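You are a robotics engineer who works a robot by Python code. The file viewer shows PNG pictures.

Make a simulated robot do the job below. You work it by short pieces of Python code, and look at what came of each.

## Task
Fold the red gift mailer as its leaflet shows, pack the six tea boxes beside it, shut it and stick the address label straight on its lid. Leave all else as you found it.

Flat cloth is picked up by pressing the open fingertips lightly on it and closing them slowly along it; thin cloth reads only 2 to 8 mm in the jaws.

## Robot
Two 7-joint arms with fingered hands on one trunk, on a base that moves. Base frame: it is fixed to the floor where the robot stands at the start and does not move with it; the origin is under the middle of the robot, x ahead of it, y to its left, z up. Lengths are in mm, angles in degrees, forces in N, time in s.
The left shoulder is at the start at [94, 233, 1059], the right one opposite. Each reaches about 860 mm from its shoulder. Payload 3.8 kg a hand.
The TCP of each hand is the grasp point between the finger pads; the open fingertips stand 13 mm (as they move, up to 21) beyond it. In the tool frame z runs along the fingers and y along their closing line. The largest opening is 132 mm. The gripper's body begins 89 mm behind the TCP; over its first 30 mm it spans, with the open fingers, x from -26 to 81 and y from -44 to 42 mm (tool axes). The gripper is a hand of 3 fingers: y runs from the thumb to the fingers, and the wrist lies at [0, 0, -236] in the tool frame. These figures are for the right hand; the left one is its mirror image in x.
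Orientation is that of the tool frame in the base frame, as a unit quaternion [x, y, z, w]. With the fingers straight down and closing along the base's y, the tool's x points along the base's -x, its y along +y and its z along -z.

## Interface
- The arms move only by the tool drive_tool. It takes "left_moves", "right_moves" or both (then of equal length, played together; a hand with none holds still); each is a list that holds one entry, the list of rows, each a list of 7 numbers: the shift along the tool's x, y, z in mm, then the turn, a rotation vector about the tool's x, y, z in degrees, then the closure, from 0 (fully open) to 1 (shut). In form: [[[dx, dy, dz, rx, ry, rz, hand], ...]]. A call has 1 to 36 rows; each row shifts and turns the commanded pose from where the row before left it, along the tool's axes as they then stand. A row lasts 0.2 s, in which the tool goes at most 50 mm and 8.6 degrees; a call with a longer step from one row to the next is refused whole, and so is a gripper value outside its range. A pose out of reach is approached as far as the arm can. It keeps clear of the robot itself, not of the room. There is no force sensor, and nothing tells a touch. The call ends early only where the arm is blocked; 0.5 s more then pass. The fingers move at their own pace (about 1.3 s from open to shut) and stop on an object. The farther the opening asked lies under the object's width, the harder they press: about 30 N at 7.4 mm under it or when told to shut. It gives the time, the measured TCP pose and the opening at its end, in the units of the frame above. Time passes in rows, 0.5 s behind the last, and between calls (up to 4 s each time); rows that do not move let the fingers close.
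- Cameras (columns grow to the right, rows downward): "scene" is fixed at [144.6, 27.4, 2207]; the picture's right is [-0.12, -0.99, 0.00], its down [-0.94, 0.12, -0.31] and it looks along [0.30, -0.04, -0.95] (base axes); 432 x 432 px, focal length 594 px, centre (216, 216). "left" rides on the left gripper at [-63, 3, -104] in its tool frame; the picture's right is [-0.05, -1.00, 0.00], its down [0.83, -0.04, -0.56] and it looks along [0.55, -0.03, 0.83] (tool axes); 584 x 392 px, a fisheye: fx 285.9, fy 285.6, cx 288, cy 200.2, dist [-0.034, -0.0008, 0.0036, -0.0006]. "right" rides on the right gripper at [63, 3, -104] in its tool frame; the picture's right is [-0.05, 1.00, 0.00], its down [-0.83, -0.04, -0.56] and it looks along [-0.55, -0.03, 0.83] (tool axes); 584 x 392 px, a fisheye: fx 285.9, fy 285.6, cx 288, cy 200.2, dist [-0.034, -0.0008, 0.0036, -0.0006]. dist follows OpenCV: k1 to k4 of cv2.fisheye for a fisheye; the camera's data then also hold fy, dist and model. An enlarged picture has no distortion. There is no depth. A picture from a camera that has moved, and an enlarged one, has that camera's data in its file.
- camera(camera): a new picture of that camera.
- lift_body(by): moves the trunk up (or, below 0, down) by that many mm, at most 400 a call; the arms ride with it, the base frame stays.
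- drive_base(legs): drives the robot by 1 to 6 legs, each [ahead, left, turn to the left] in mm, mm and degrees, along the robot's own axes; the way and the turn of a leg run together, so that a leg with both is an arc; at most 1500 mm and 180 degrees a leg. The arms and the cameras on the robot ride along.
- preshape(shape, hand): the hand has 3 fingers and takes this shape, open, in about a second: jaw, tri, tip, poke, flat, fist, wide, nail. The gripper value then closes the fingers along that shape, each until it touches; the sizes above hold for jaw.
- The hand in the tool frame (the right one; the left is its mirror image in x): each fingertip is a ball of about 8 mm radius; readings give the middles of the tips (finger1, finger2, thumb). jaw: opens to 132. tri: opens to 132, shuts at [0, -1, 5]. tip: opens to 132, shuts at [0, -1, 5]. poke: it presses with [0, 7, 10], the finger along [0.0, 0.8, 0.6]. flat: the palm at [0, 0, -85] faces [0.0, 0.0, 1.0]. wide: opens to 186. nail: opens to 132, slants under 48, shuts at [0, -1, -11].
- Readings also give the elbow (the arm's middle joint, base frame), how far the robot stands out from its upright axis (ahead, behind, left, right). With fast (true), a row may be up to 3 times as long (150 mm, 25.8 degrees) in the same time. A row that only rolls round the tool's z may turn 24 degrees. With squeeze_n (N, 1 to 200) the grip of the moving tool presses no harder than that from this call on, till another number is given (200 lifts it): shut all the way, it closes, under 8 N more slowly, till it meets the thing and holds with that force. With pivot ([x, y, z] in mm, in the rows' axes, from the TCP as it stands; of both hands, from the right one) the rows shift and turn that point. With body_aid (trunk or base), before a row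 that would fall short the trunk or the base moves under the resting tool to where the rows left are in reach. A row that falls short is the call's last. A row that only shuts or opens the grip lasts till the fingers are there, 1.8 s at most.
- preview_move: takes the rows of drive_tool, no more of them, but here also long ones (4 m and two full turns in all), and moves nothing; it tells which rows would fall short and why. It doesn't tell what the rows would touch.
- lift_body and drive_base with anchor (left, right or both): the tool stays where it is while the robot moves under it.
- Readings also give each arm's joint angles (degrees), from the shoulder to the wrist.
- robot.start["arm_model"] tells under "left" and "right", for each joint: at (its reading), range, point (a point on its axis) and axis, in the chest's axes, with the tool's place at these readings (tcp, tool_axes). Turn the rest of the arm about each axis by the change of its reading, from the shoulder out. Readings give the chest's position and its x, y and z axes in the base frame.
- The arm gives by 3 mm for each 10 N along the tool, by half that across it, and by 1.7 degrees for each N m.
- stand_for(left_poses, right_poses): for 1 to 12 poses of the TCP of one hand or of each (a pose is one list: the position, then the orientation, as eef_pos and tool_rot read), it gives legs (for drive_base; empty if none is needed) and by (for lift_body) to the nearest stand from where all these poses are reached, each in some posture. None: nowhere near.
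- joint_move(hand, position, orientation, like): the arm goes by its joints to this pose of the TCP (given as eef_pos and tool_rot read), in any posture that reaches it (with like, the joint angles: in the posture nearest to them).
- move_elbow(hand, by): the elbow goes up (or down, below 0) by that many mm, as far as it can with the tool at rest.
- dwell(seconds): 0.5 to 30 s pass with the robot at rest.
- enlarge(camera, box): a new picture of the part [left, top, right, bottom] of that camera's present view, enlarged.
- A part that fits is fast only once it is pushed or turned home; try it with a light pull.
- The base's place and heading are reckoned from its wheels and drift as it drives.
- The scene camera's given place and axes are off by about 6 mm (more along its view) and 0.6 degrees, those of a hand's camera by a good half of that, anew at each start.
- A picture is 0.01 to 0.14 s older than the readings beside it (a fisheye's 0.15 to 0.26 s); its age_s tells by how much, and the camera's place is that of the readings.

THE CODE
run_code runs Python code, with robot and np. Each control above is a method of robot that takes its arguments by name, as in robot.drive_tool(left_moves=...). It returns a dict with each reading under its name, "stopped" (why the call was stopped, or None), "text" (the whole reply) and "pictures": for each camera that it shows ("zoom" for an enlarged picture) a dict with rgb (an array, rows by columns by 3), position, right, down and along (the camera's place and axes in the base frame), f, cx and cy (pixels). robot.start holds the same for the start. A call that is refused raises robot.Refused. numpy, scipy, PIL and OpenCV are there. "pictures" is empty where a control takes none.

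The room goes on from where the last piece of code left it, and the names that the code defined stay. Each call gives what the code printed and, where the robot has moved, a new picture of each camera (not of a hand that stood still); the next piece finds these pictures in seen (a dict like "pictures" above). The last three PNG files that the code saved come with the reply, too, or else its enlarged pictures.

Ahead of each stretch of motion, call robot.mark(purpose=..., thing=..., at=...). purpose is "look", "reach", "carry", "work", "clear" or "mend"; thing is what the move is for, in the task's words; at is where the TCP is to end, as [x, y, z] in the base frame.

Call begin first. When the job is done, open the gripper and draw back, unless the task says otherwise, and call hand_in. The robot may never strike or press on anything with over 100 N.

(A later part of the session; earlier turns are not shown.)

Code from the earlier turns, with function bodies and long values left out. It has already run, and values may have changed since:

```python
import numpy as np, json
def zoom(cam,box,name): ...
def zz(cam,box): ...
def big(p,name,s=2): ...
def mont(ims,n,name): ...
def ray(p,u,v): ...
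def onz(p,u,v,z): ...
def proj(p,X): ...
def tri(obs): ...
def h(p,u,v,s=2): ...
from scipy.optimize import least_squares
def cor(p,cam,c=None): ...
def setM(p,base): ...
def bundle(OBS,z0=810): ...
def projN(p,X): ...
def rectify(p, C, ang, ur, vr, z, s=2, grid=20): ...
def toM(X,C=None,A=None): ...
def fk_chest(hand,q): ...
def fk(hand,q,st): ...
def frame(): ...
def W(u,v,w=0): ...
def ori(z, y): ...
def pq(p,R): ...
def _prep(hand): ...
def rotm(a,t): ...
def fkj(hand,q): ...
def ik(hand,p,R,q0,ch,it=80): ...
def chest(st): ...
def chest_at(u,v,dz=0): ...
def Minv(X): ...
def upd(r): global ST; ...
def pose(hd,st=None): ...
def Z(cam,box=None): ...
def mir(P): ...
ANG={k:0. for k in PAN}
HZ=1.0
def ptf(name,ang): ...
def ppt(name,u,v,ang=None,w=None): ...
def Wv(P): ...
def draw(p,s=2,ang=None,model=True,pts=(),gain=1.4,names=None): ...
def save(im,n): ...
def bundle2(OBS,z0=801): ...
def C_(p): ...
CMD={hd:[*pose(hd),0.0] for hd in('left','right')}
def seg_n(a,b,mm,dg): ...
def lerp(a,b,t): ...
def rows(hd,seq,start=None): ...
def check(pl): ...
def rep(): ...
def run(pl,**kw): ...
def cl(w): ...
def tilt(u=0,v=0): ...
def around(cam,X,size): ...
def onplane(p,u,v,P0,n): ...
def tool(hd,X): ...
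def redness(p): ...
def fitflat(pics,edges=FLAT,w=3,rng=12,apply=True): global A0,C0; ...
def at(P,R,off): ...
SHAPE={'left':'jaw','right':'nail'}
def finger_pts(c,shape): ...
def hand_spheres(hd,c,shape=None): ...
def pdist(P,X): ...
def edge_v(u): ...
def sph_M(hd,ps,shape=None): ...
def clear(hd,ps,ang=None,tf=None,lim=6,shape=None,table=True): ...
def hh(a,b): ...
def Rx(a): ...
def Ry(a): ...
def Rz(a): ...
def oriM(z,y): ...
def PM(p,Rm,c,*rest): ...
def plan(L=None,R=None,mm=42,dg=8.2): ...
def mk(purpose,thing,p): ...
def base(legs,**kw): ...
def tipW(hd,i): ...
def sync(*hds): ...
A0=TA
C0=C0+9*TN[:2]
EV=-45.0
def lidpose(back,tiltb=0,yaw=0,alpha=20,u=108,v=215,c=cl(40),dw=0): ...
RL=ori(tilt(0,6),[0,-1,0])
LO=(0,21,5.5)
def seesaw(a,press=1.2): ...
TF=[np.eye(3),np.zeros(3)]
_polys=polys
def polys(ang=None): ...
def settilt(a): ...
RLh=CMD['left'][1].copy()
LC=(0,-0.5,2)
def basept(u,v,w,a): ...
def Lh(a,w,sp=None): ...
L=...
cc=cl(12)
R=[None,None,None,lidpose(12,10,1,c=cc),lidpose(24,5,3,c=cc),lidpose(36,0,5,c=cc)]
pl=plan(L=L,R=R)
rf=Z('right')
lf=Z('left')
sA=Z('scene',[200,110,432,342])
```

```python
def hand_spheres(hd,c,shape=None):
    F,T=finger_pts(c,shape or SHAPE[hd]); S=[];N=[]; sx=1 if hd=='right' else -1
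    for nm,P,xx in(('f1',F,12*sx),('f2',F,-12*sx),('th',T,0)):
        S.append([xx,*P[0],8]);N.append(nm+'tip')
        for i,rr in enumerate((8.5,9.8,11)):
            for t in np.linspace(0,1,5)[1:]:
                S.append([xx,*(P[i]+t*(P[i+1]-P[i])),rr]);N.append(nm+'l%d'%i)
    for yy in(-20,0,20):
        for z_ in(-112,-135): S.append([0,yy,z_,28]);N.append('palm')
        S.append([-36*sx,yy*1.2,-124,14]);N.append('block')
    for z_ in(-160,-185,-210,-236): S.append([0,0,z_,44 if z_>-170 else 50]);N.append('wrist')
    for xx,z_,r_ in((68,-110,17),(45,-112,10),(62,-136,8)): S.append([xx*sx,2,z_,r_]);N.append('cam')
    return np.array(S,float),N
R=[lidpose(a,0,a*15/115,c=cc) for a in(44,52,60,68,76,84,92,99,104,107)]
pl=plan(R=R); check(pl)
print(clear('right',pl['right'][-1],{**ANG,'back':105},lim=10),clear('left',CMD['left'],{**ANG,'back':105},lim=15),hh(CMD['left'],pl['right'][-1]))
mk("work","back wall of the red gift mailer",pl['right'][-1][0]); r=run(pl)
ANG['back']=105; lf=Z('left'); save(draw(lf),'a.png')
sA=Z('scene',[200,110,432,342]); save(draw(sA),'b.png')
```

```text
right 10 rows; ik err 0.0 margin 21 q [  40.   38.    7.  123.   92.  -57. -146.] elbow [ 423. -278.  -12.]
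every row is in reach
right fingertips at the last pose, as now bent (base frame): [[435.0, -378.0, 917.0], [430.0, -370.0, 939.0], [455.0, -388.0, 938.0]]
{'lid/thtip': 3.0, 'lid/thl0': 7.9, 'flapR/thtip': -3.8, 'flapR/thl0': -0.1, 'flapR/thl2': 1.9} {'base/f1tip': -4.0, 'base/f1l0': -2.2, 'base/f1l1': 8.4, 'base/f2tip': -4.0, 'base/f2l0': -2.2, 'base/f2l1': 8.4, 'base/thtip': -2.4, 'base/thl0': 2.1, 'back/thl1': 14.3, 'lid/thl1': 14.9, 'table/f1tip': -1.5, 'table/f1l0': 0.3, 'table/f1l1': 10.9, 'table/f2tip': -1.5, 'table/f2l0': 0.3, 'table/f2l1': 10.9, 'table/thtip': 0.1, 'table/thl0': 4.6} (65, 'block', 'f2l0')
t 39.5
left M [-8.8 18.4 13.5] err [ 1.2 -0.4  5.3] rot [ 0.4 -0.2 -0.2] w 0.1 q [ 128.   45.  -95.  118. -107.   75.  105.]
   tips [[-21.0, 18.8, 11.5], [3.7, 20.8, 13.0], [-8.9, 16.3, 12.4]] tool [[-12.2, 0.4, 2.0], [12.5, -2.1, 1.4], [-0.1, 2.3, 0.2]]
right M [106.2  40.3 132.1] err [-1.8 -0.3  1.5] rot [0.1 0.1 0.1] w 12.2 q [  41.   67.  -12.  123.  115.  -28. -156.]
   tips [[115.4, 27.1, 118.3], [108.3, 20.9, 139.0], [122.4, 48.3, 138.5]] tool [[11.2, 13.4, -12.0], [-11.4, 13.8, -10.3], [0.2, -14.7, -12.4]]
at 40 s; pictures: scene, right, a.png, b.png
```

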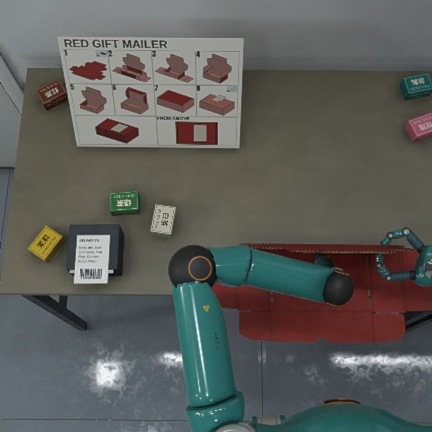

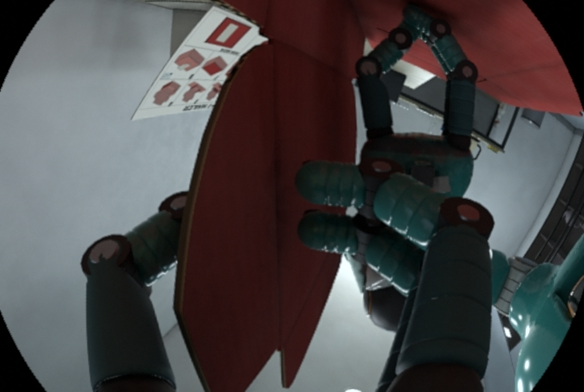

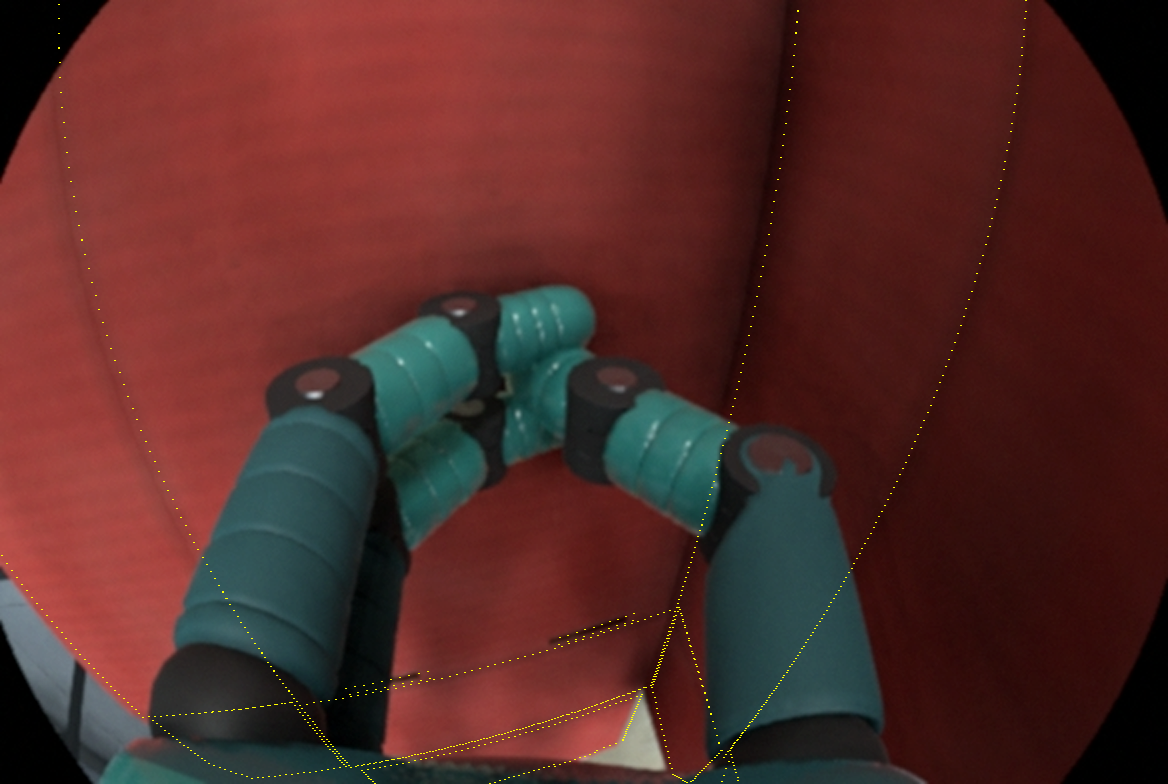

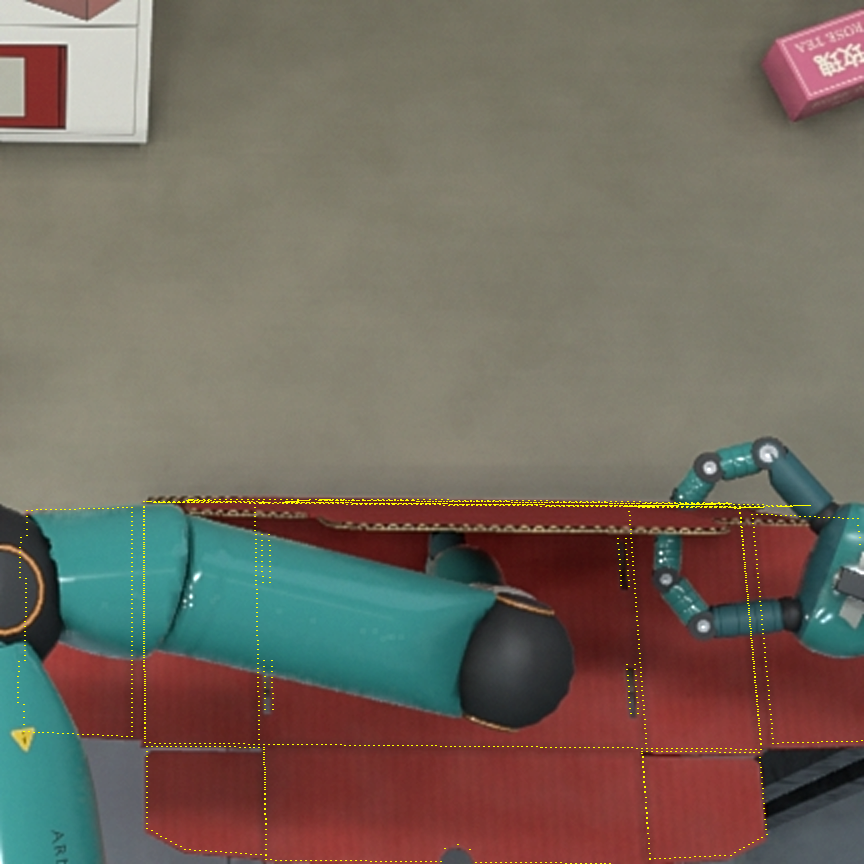

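```python
R=[lidpose(105,0,14,c=cl(100),u=114),lidpose(98,0,13,c=cl(100),u=118)+(None,2),lidpose(91,0,12,c=cl(100),u=122)+(None,2)]
pl=plan(R=R)
mk("clear","back wall of the red gift mailer",pl['right'][-1][0]); r=run(pl)
ANG['back']=90; lf=Z('left'); save(draw(lf),'a.png')
sA=Z('scene',[200,110,432,342]); save(draw(sA),'b.png')
```

```text
t 41.0
left M [-8.8 18.4 13.5] err [ 1.2 -0.4  5.3] rot [ 0.4 -0.  -0.2] w 0.1 q [ 128.   45.  -95.  118. -107.   75.  105.]
   tips [[-21.0, 18.8, 11.5], [3.7, 20.8, 13.0], [-8.9, 16.3, 12.4]] tool [[-12.2, 0.4, 2.0], [12.5, -2.1, 1.4], [-0.1, 2.3, 0.2]]
right M [121.4  76.5 138.4] err [-0.6 -1.2  1.9] rot [-0.   0.1  0.3] w 104.5 q [  51.   69.  -16.  113.  123.  -36. -145.]
   tips [[99.9, 24.4, 119.9], [95.0, 23.2, 144.3], [139.4, 138.5, 143.4]] tool [[12.8, 57.7, 5.5], [-12.1, 58.3, 5.1], [-0.1, -64.6, 3.7]]
at 41 s; pictures: scene, right, a.png, b.png
```

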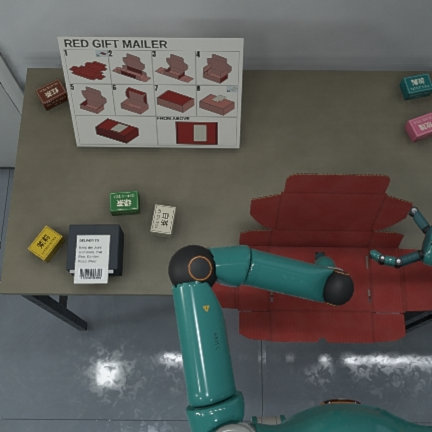

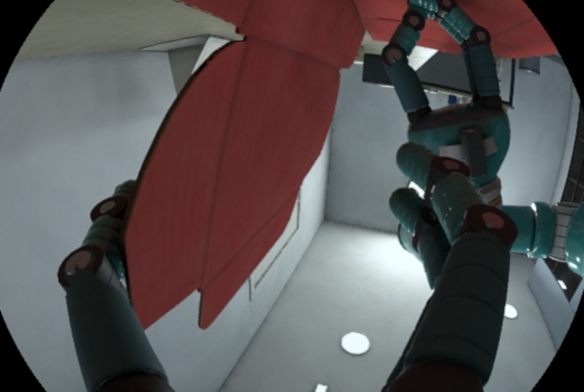

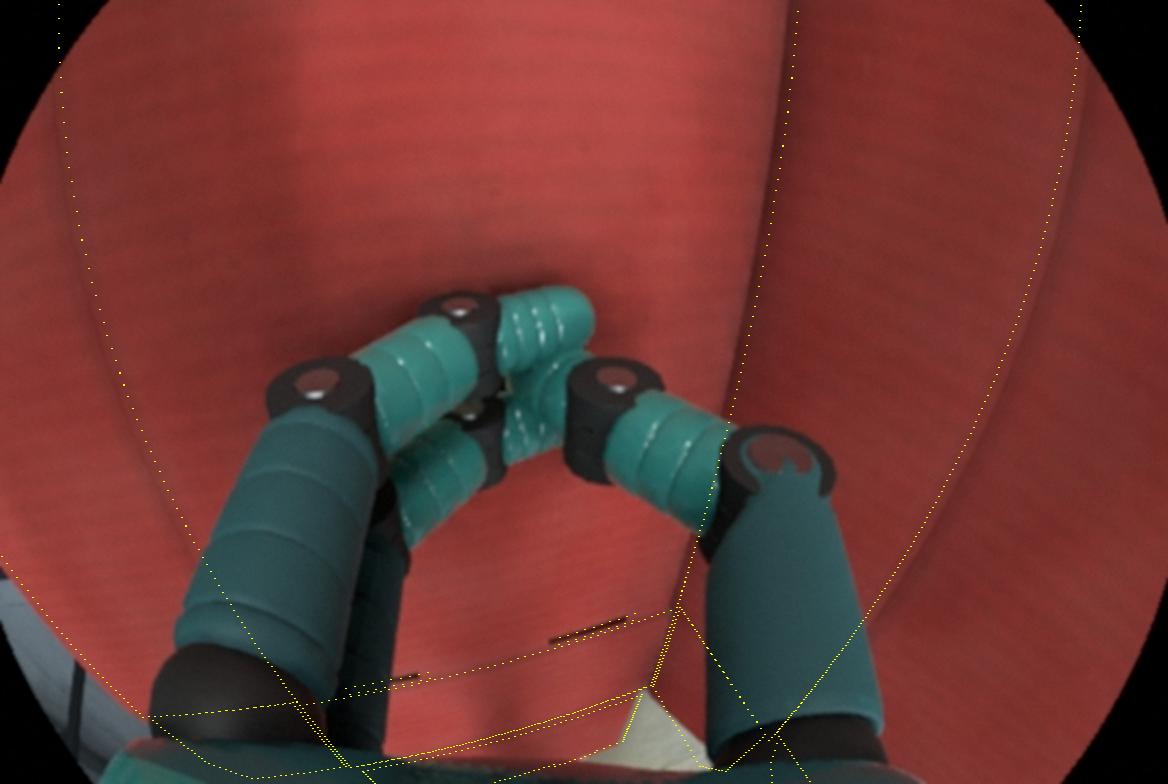

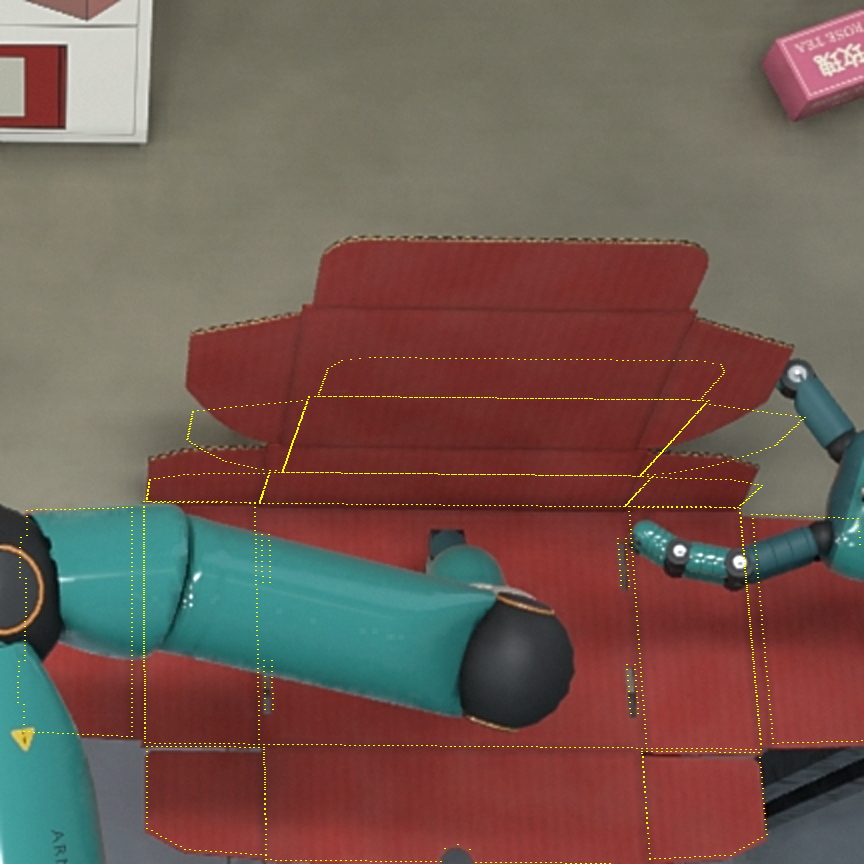

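```python
def fitang(picks,names,s=2,apply=True,pose_=False,prior=None):
    # picks: (picture,(px,py),panel,(u,v))
    qs={id(p):C_(p) for p,*_ in picks}
    def res(x):
        a={**ANG,**dict(zip(names,x))}; r=[]
        for p,px,pan,uv in picks:
            P=ppt(pan,*uv,a)@TF[0].T+TF[1]
            if pose_: P=Rz(x[-1])@P+[x[-3],x[-2],0]
            o,d=ray(*h(qs[id(p)],*px,s=s)); r+=list(np.cross(Wv(P)-o,d))
        if pose_: r+=[x[-3]*.1,x[-2]*.1,x[-1]*.3]
        r+=[(xx-ANG[n])*0.01 for n,xx in zip(names,x)]
        return np.array(r)
    so=least_squares(res,[ANG[n] for n in names]+([0,0,0] if pose_ else []))
    print({n:round(v,1) for n,v in zip(names,so.x)},so.x[len(names):].round(1),'res',np.linalg.norm(so.fun[:3*len(picks)].reshape(-1,3),axis=1).round(1))
    if apply: ANG.update(dict(zip(names,so.x)))
    return so.x
fitang([(sA,(303,306),'lid',(-113,307)),(sA,(696,310),'lid',(113,307)),(sA,(345,237),'tuck',(-88,374)),(sA,(680,241),'tuck',(88,374)),(sA,(149,458),'earBL',(-196,134)),(sA,(758,467),'earBR',(196,134)),(sA,(191,332),'flapL',(-177,277)),(sA,(793,347),'flapR',(177,277))],['back','lid','tuck','flapR'])
rf=Z('right'); save(draw(rf),'a.png'); save(draw(sA),'b.png')
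p,R=pose('right'); print(clear('right',[p,R,cl(110)],lim=8))
sB=Z('scene',[380,180,432,232]); save(draw(sB,model=False),'c.png')
```

```text
{'back': np.float64(75.4), 'lid': np.float64(0.0), 'tuck': np.float64(0.5), 'flapR': np.float64(4.6)} [] res [0.8 0.4 9.1 0.7 0.8 1.1 1.  0.1]
{'flapR/thl1': -3.8, 'flapR/thl2': 4.2}
at 41 s; pictures: a.png, b.png, c.png
```

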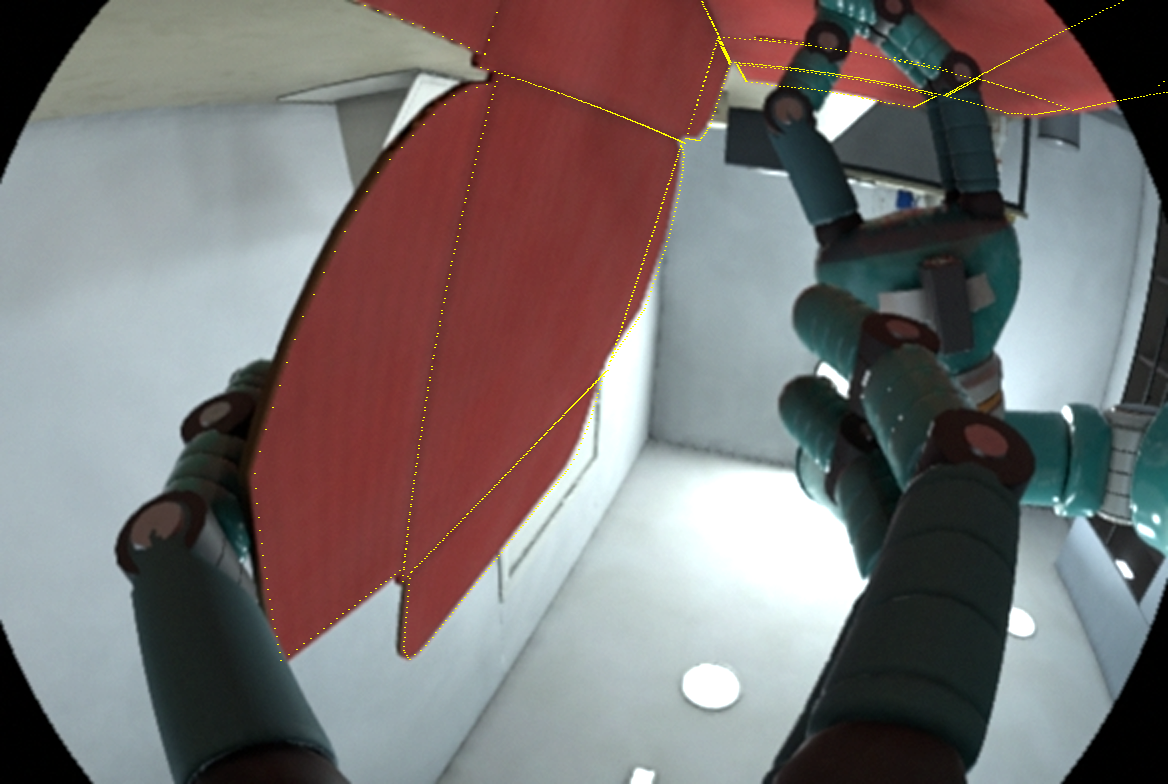

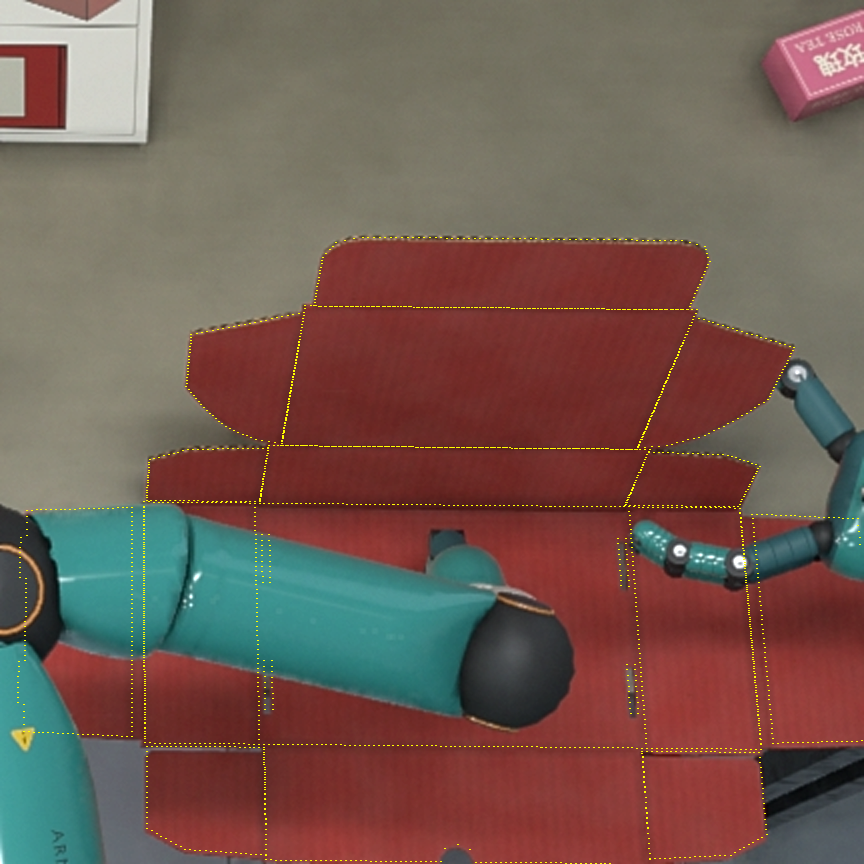

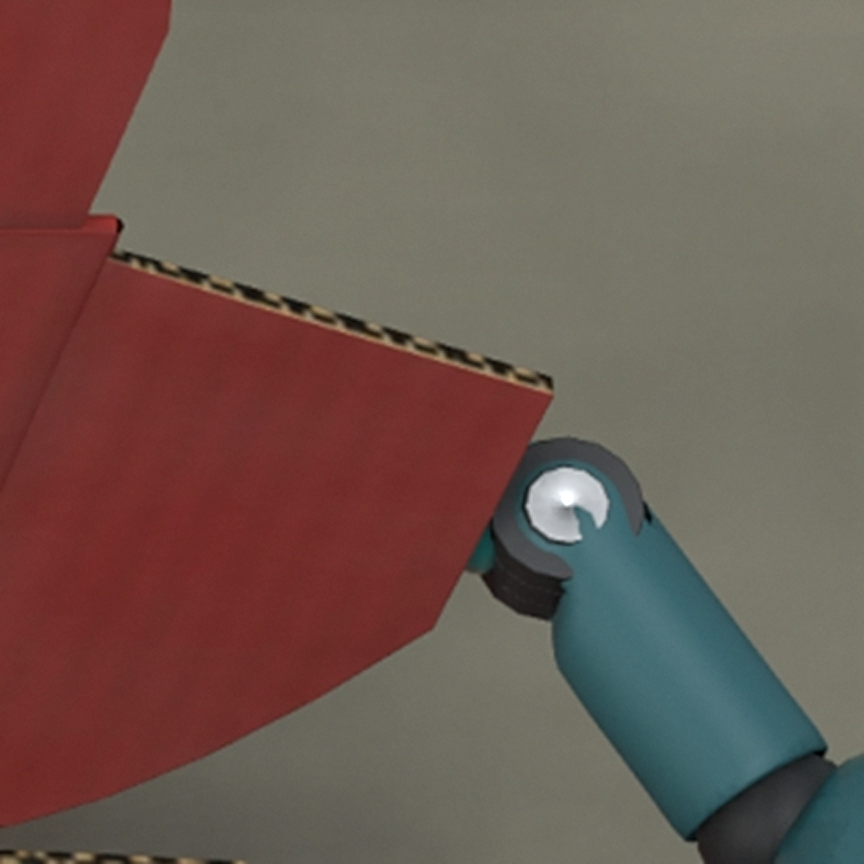

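```python
TO=(0,-29.5,-12)
def lidthumb(th,lidb=0,c=cl(40),u=120,v=195,off=TO,rollmax=100):
    a={**ANG,'back':th,'lid':lidb}; P=ppt('lid',u,v,a,w=HZ-9.5)
    Rw=lidpose(min(th,rollmax) if th<rollmax else rollmax+(th-rollmax)*0.2,0,12)[1]
    return (at(P,Rw,off),Rw,c)
RL40=ori(tilt(0,40),[0,-1,0])
L=[(CMD['left'][0]+[0,0,13],None,None),(at((-12,0,17),RL40,LC),RL40,None),(at((-12,0,7.5),RL40,LC),RL40,None,6)]+[None]*5
R=[lidthumb(80,0,cl(75),u=130,off=(0,-50,2)),lidthumb(84,0,cl(40)),lidthumb(88,0)]+[lidthumb(a,b) for a,b in((97,1),(105,2),(112,3),(119,4),(124,4))]
pl=plan(L=L,R=R); check(pl)
a={**ANG,'back':124,'lid':5,'flapR':0}
print(clear('right',pl['right'][-1],a,lim=10),clear('left',pl['left'][-1],a,lim=15),hh(pl['left'][-1],pl['right'][-1]))
```

```text
left 13 rows; ik err 0.0 margin 13 q [ 127.   39. -100.  131. -130.   88.  126.] elbow [-265.  -52.  314.]
right 13 rows; ik err 0.0 margin 17 q [  30.   34.    7.  127.   92.  -57. -149.] elbow [ 411. -331.  -37.]
every row is in reach
left fingertips at the last pose, as now bent (base frame): [[425.0, -236.0, 806.0], [422.0, -260.0, 807.0], [420.0, -248.0, 806.0]]
right fingertips at the last pose, as now bent (base frame): [[366.0, -330.0, 861.0], [360.0, -324.0, 884.0], [466.0, -382.0, 911.0]]
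{'lid/thtip': 2.9, 'lid/thl0': 8.0, 'flapR/thtip': 0.7, 'flapR/thl0': 4.4, 'flapR/thl2': -2.2, 'flapR/palm': 8.8} {'base/f1tip': -3.0, 'base/f1l0': -3.0, 'base/f1l1': -0.0, 'base/f2tip': -3.0, 'base/f2l0': -3.0, 'base/f2l1': -0.0, 'base/thtip': -1.5, 'base/thl0': 3.1, 'table/f1tip': -0.5, 'table/f1l0': -0.5, 'table/f1l1': 2.5, 'table/f2tip': -0.5, 'table/f2l0': -0.5, 'table/f2l1': 2.5, 'table/thtip': 1.0, 'table/thl0': 5.6} (60, 'block', 'f2l0')
at 41 s; pictures: scene
```

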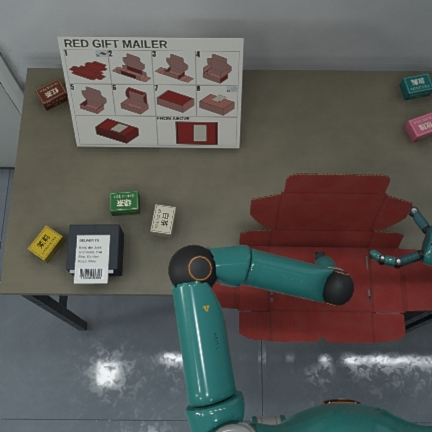

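```python
L=[(CMD['left'][0]+[0,0,13],None,None),(at((-12,0,17),RL40,LC),RL40,None),(at((-12,0,7.5),RL40,LC),RL40,None,6)]+[None]*6
R=[lidthumb(74,0,cl(75),u=134,off=(0,-50,2)),lidthumb(75,0,cl(40),u=126),lidthumb(77,0,u=126)]+[lidthumb(a,b,u=126) for a,b in((87,0),(97,1),(105,2),(112,3),(119,4),(124,4))]
pl=plan(L=L,R=R)
mk("work","back wall of the red gift mailer",pl['right'][-1][0]); r=run(pl)
ANG.update(back=124,lid=5,flapR=3); lf=Z('left'); rf=Z('right'); save(draw(rf),'a.png')
sA=Z('scene',[200,130,432,362]); save(draw(sA),'b.png'); save(draw(lf),'c.png')
```

```text
t 44.7
left M [-11.3  -4.5  13.5] err [ 0.7 -2.9  4.8] rot [-0.3 -0.1 -0.4] w 0.1 q [ 129.   39. -101.  131. -128.   87.  127.]
   tips [[-23.0, -0.6, 13.9], [0.5, -0.9, 14.0], [-11.2, -4.8, 12.1]] tool [[-11.7, -3.2, 2.1], [11.8, -3.2, 2.0], [0.1, 1.1, 0.9]]
right M [105.   -1.9  90.7] err [-0.1 -1.   0.6] rot [ 0.3  0.1 -0. ] w 39.6 q [  30.   61.   -9.  127.  112.  -29. -159.]
   tips [[107.8, -26.8, 71.4], [103.3, -34.5, 94.0], [125.7, 18.8, 101.0]] tool [[12.5, 27.2, -10.1], [-11.8, 28.5, -11.2], [-0.2, -28.6, -12.1]]
at 45 s; pictures: scene, right, left, a.png, b.png, c.png
```

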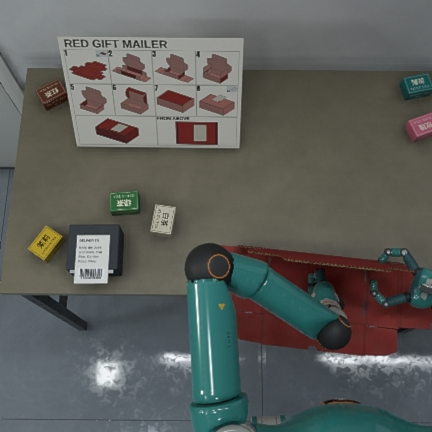

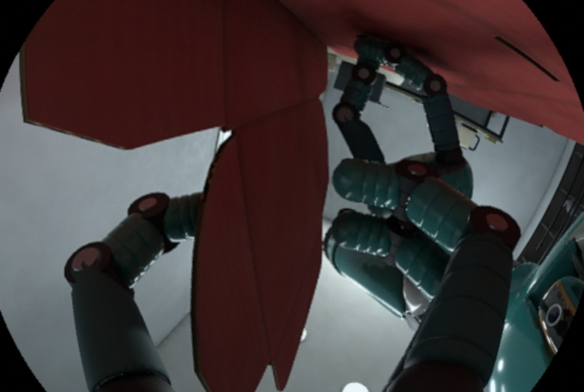

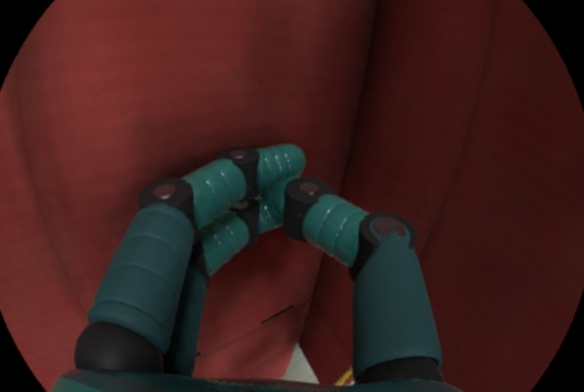

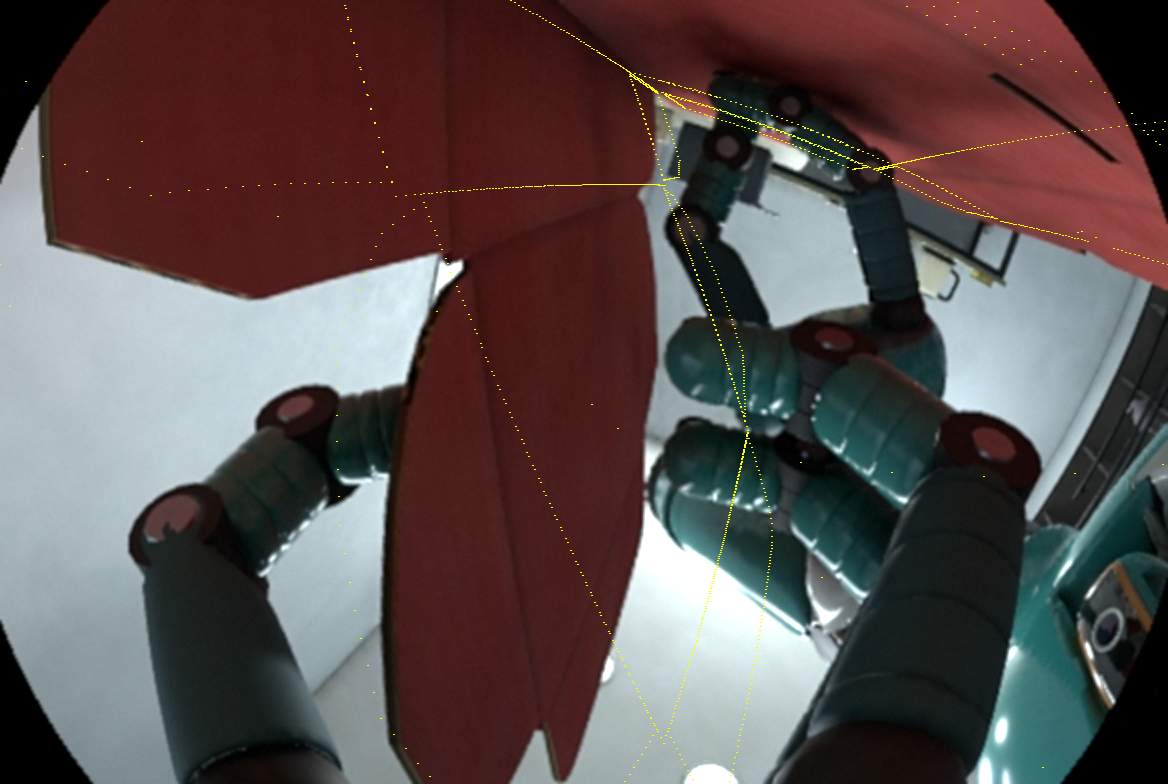

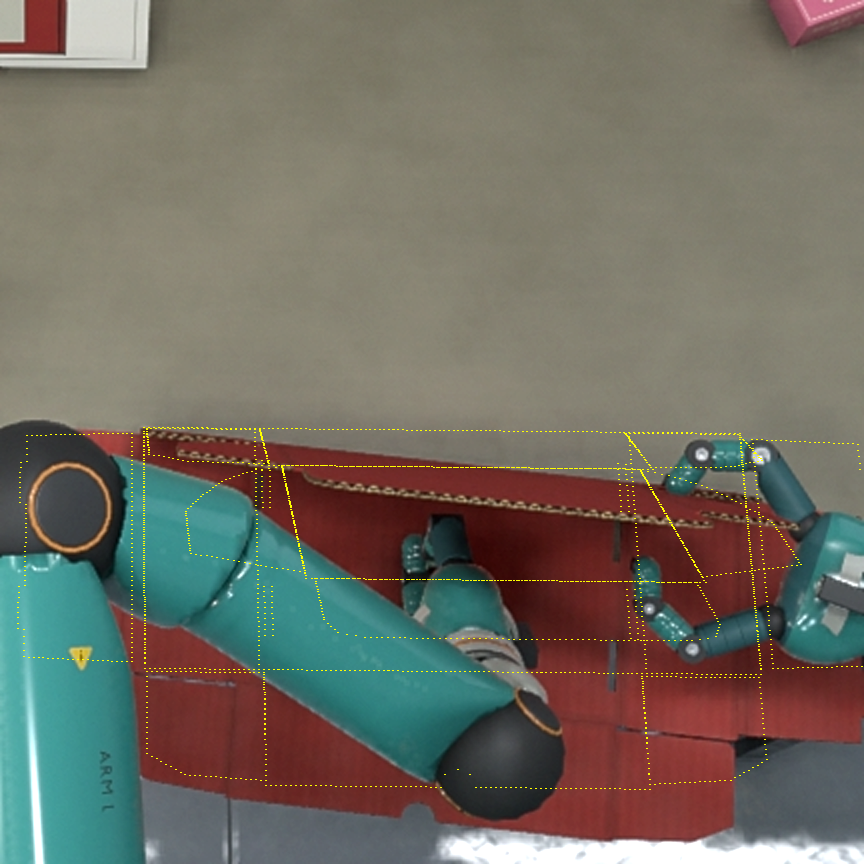

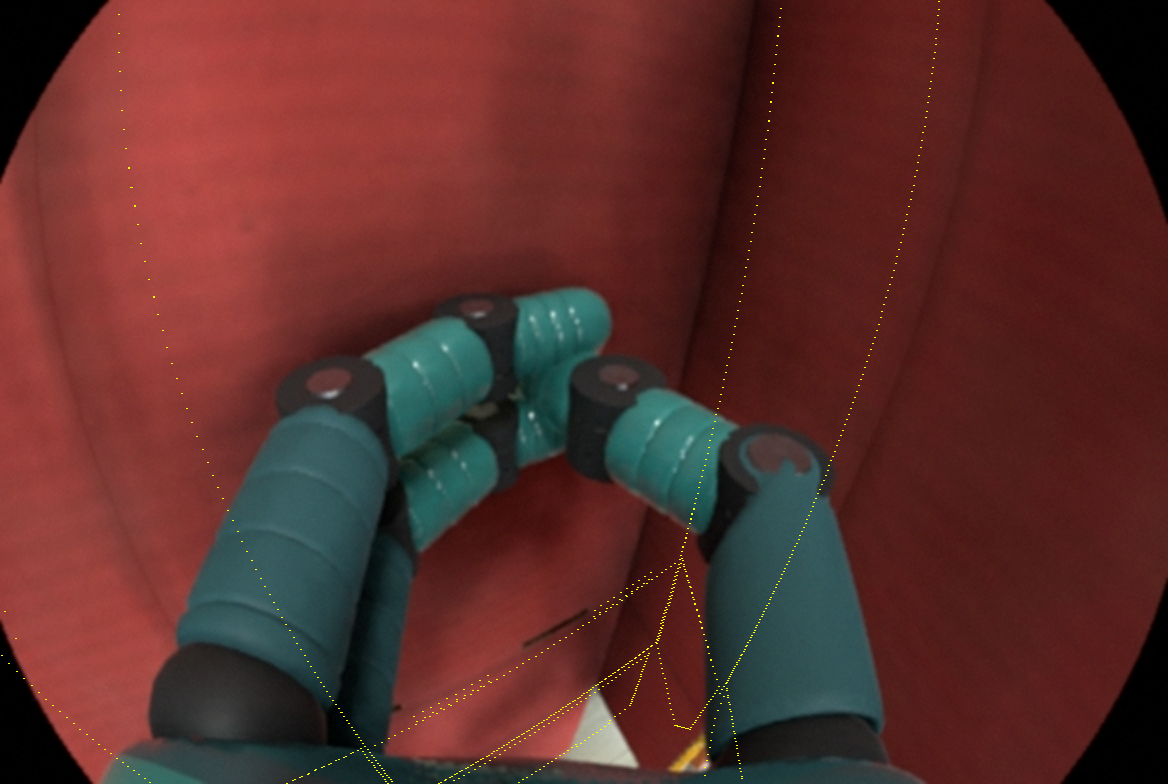

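```python
def fitpose(picks,names=(),s=2):
    global C0,A0
    x=fitang(picks,list(names),s=s,pose_=True); C0=W(x[-3],x[-2])[:2]; A0=A0+x[-1]; print('C0',C0.round(1),'A0',round(A0,2),'edge',np.round([edge_v(u) for u in(-240,0,240)],1))
ANG.update(back=110,lid=4)
fitpose([(sA,(617,541),'base',(117.5,42)),(sA,(612,666),'base',(117.5,-42)),(sA,(418,803),'front',(0,-142)),(sA,(231,795),'front',(-121,-153)),(sA,(733,826),'earFR',(196,-134)),(sA,(234,684),'base',(-123,-81)),(sA,(618,730),'base',(123,-81)),
 (sA,(148,433),'earBL',(-196,134)),(sA,(180,452),'flapL',(-177,277)),(sA,(500,503),'tuck',(0,374)),(sA,(795,526),'flapR',(177,277)),(rf,(447,260),'back',(121,153)),(rf,(252,297),'earBR',(172,147)),(rf,(543,730),'lid',(113,307))],['back','lid','flapR'])
save(draw(rf),'a.png'); save(draw(sA),'b.png'); save(draw(lf),'c.png'); rep()
p,R=pose('left'); print(clear('left',[p,R,1],lim=30))
```

```text
{'back': np.float64(105.0), 'lid': np.float64(5.1), 'flapR': np.float64(4.6)} [-10.1 -22.1  -5.8] res [2.  0.3 0.7 4.1 0.6 1.1 1.4 2.8 1.  8.6 1.4 0.9 0.5 1.5]
C0 [ 402.6 -247.2] A0 -13.03 edge [-47.6 -23.    1.7]
left M [-2.9 17.4 13.5] err [ 1.  -2.8  4.8] rot [-0.3 -0.1 -0.4] w 0.1 q [ 129.   39. -101.  131. -128.   87.  127.]
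   tips [[-14.9, 20.1, 13.9], [8.5, 22.2, 14.0], [-2.8, 17.1, 12.1]] tool [[-11.7, -3.2, 2.1], [11.8, -3.2, 2.0], [0.1, 1.1, 0.9]]
right M [112.5  31.7  90.7] err [ 0.  -1.   0.6] rot [ 0.3  0.1 -0. ] w 39.6 q [  30.   61.   -9.  127.  112.  -29. -159.]
   tips [[117.7, 7.3, 71.4], [114.1, -0.9, 94.0], [131.0, 54.4, 101.0]] tool [[12.5, 27.2, -10.1], [-11.8, 28.5, -11.2], [-0.2, -28.6, -12.1]]
{'base/f1tip': 1.8, 'base/f1l0': 1.8, 'base/f1l1': 4.9, 'base/f1l2': 22.6, 'base/f2tip': 1.8, 'base/f2l0': 1.8, 'base/f2l1': 5.0, 'base/f2l2': 22.7, 'base/thtip': 3.3, 'base/thl0': 7.8, 'lid/thl1': 28.5, 'table/f1tip': 4.3, 'table/f1l0': 4.3, 'table/f1l1': 7.4, 'table/f1l2': 29.5, 'table/f2tip': 4.3, 'table/f2l0': 4.3, 'table/f2l1': 7.5, 'table/f2l2': 29.6, 'table/thtip': 5.8, 'table/thl0': 10.3}
at 45 s; pictures: a.png, b.png, c.png
```

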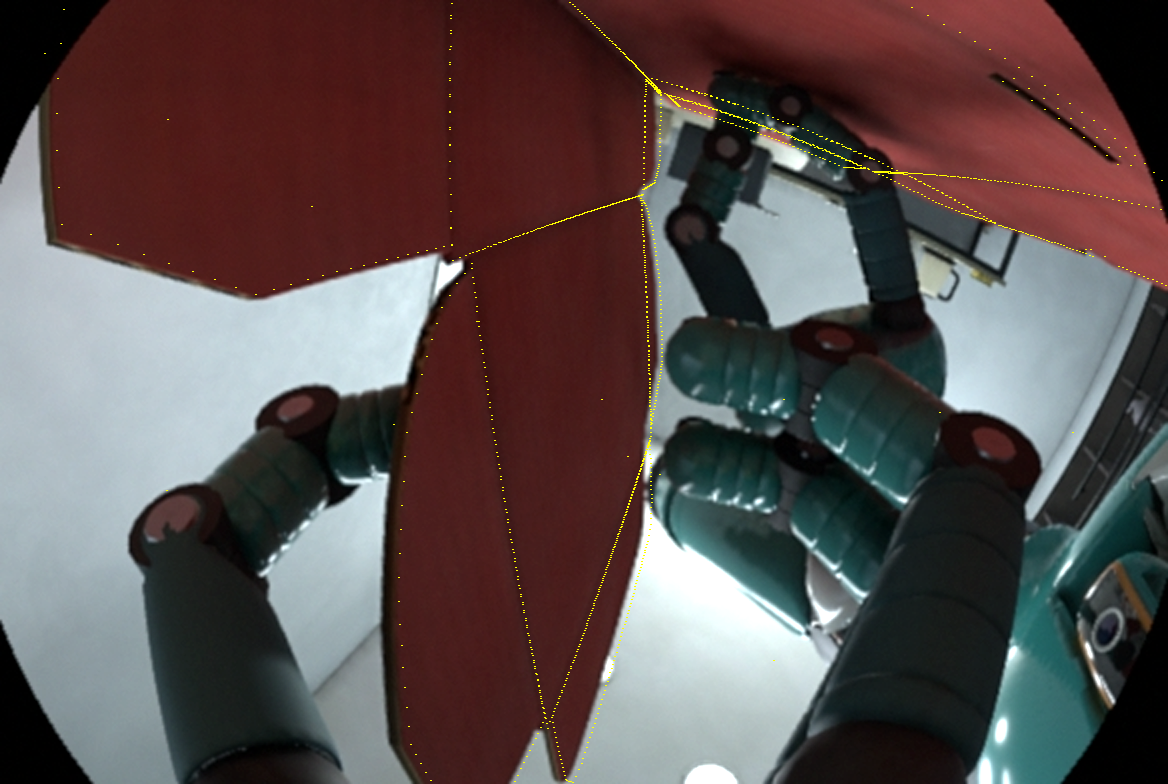

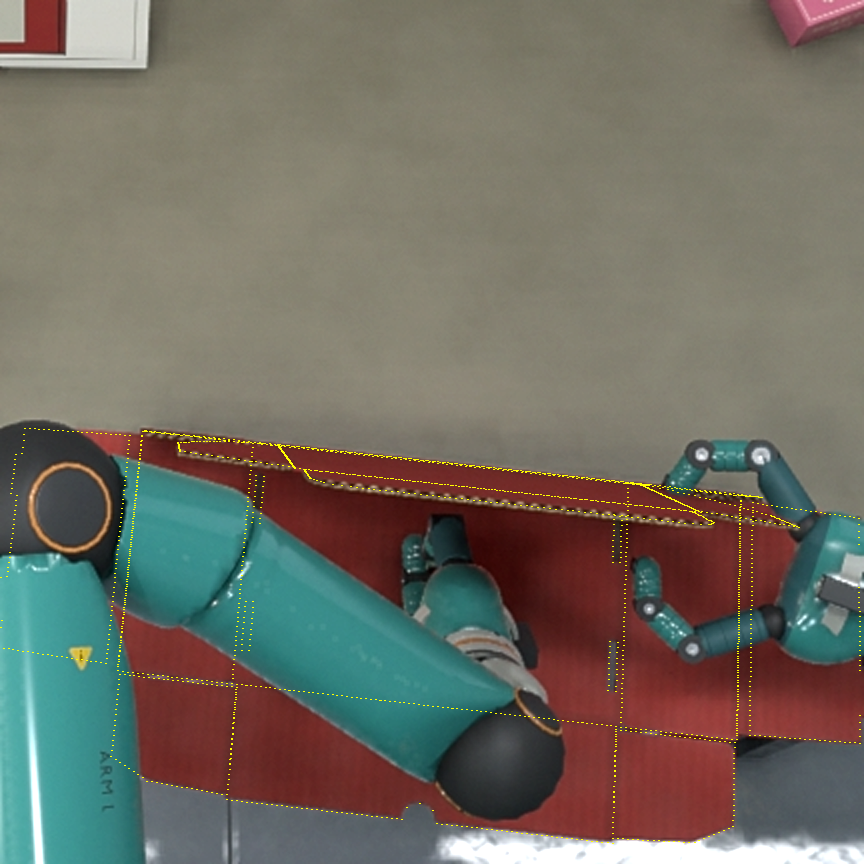

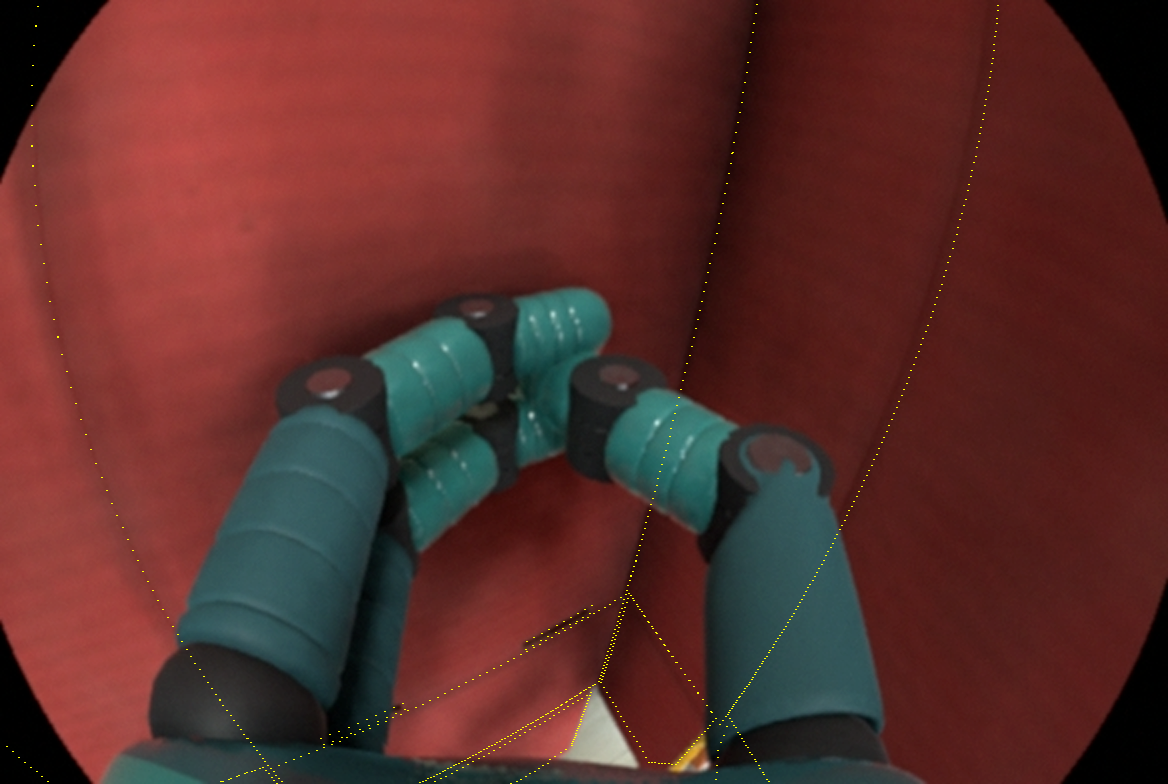

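```python
Rw=CMD['right'][1]
def lidthumb2(th,lidb,u=127,v=185,Rw=Rw,c=cl(40),off=TO):
    return (at(ppt('lid',u,v,{**ANG,'back':th,'lid':lidb},w=HZ-9.5),Rw,off),Rw,c)
pl=plan(R=[lidthumb2(a,5) for a in(110,115,119,122)]); check(pl)
a={**ANG,'back':122,'lid':5}; p,R=pose('left')
print(clear('right',pl['right'][-1],a,lim=12),clear('left',[p,R,1],a,lim=10),hh([p,R,1],pl['right'][-1]))
mk("work","back wall of the red gift mailer",pl['right'][-1][0]); r=run(pl)
ANG.update(back=122,lid=5); rf=Z('right'); save(draw(rf),'a.png')
sA=Z('scene',[200,150,432,382]); save(draw(sA),'b.png')
```

```text
right 4 rows; ik err 0.0 margin 13 q [  25.   39.    4.  131.   94.  -49. -150.] elbow [ 481. -288.  -21.]
every row is in reach
right fingertips at the last pose, as now bent (base frame): [[357.0, -353.0, 866.0], [352.0, -347.0, 889.0], [402.0, -376.0, 895.0]]
{'lid/thtip': 7.4, 'flapR/thtip': 1.1, 'flapR/thl0': 5.3, 'innerR/cam': 10.6} {'base/f1tip': 1.8, 'base/f1l0': 1.8, 'base/f1l1': 4.9, 'base/f2tip': 1.8, 'base/f2l0': 1.8, 'base/f2l1': 5.0, 'base/thtip': 3.3, 'base/thl0': 7.8, 'lid/thl1': 2.6, 'lid/thl2': 3.9, 'lid/palm': 4.4, 'lid/wrist': 5.8, 'tuck/wrist': 5.5, 'table/f1tip': 4.3, 'table/f1l0': 4.3, 'table/f1l1': 7.4, 'table/f2tip': 4.3, 'table/f2l0': 4.3, 'table/f2l1': 7.5, 'table/thtip': 5.8} (57, 'block', 'f2l0')
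t 46.0
left M [-2.8 17.6 13.9] err [ 1.1 -2.5  5.2] rot [-0.3 -0.1 -0.4] w 0.1 q [ 129.   39. -101.  131. -128.   87.  127.]
   tips [[-14.8, 20.3, 14.3], [9.0, 22.1, 13.2], [-3.5, 19.4, 13.1]] tool [[-11.7, -3.2, 2.1], [12.1, -2.1, 2.7], [-0.5, -0.9, 1.8]]
right M [109.3   7.9  86.3] err [0.9 1.9 2.4] rot [ 0.2  0.2 -0.1] w 40.0 q [  27.   62.   -9.  132.  110.  -25. -158.]
   tips [[114.5, -16.6, 67.0], [110.9, -24.7, 89.7], [127.4, 33.4, 96.9]] tool [[12.5, 27.2, -10.1], [-11.8, 28.5, -11.2], [0.2, -31.2, -10.9]]
at 46 s; pictures: scene, right, a.png, b.png
```

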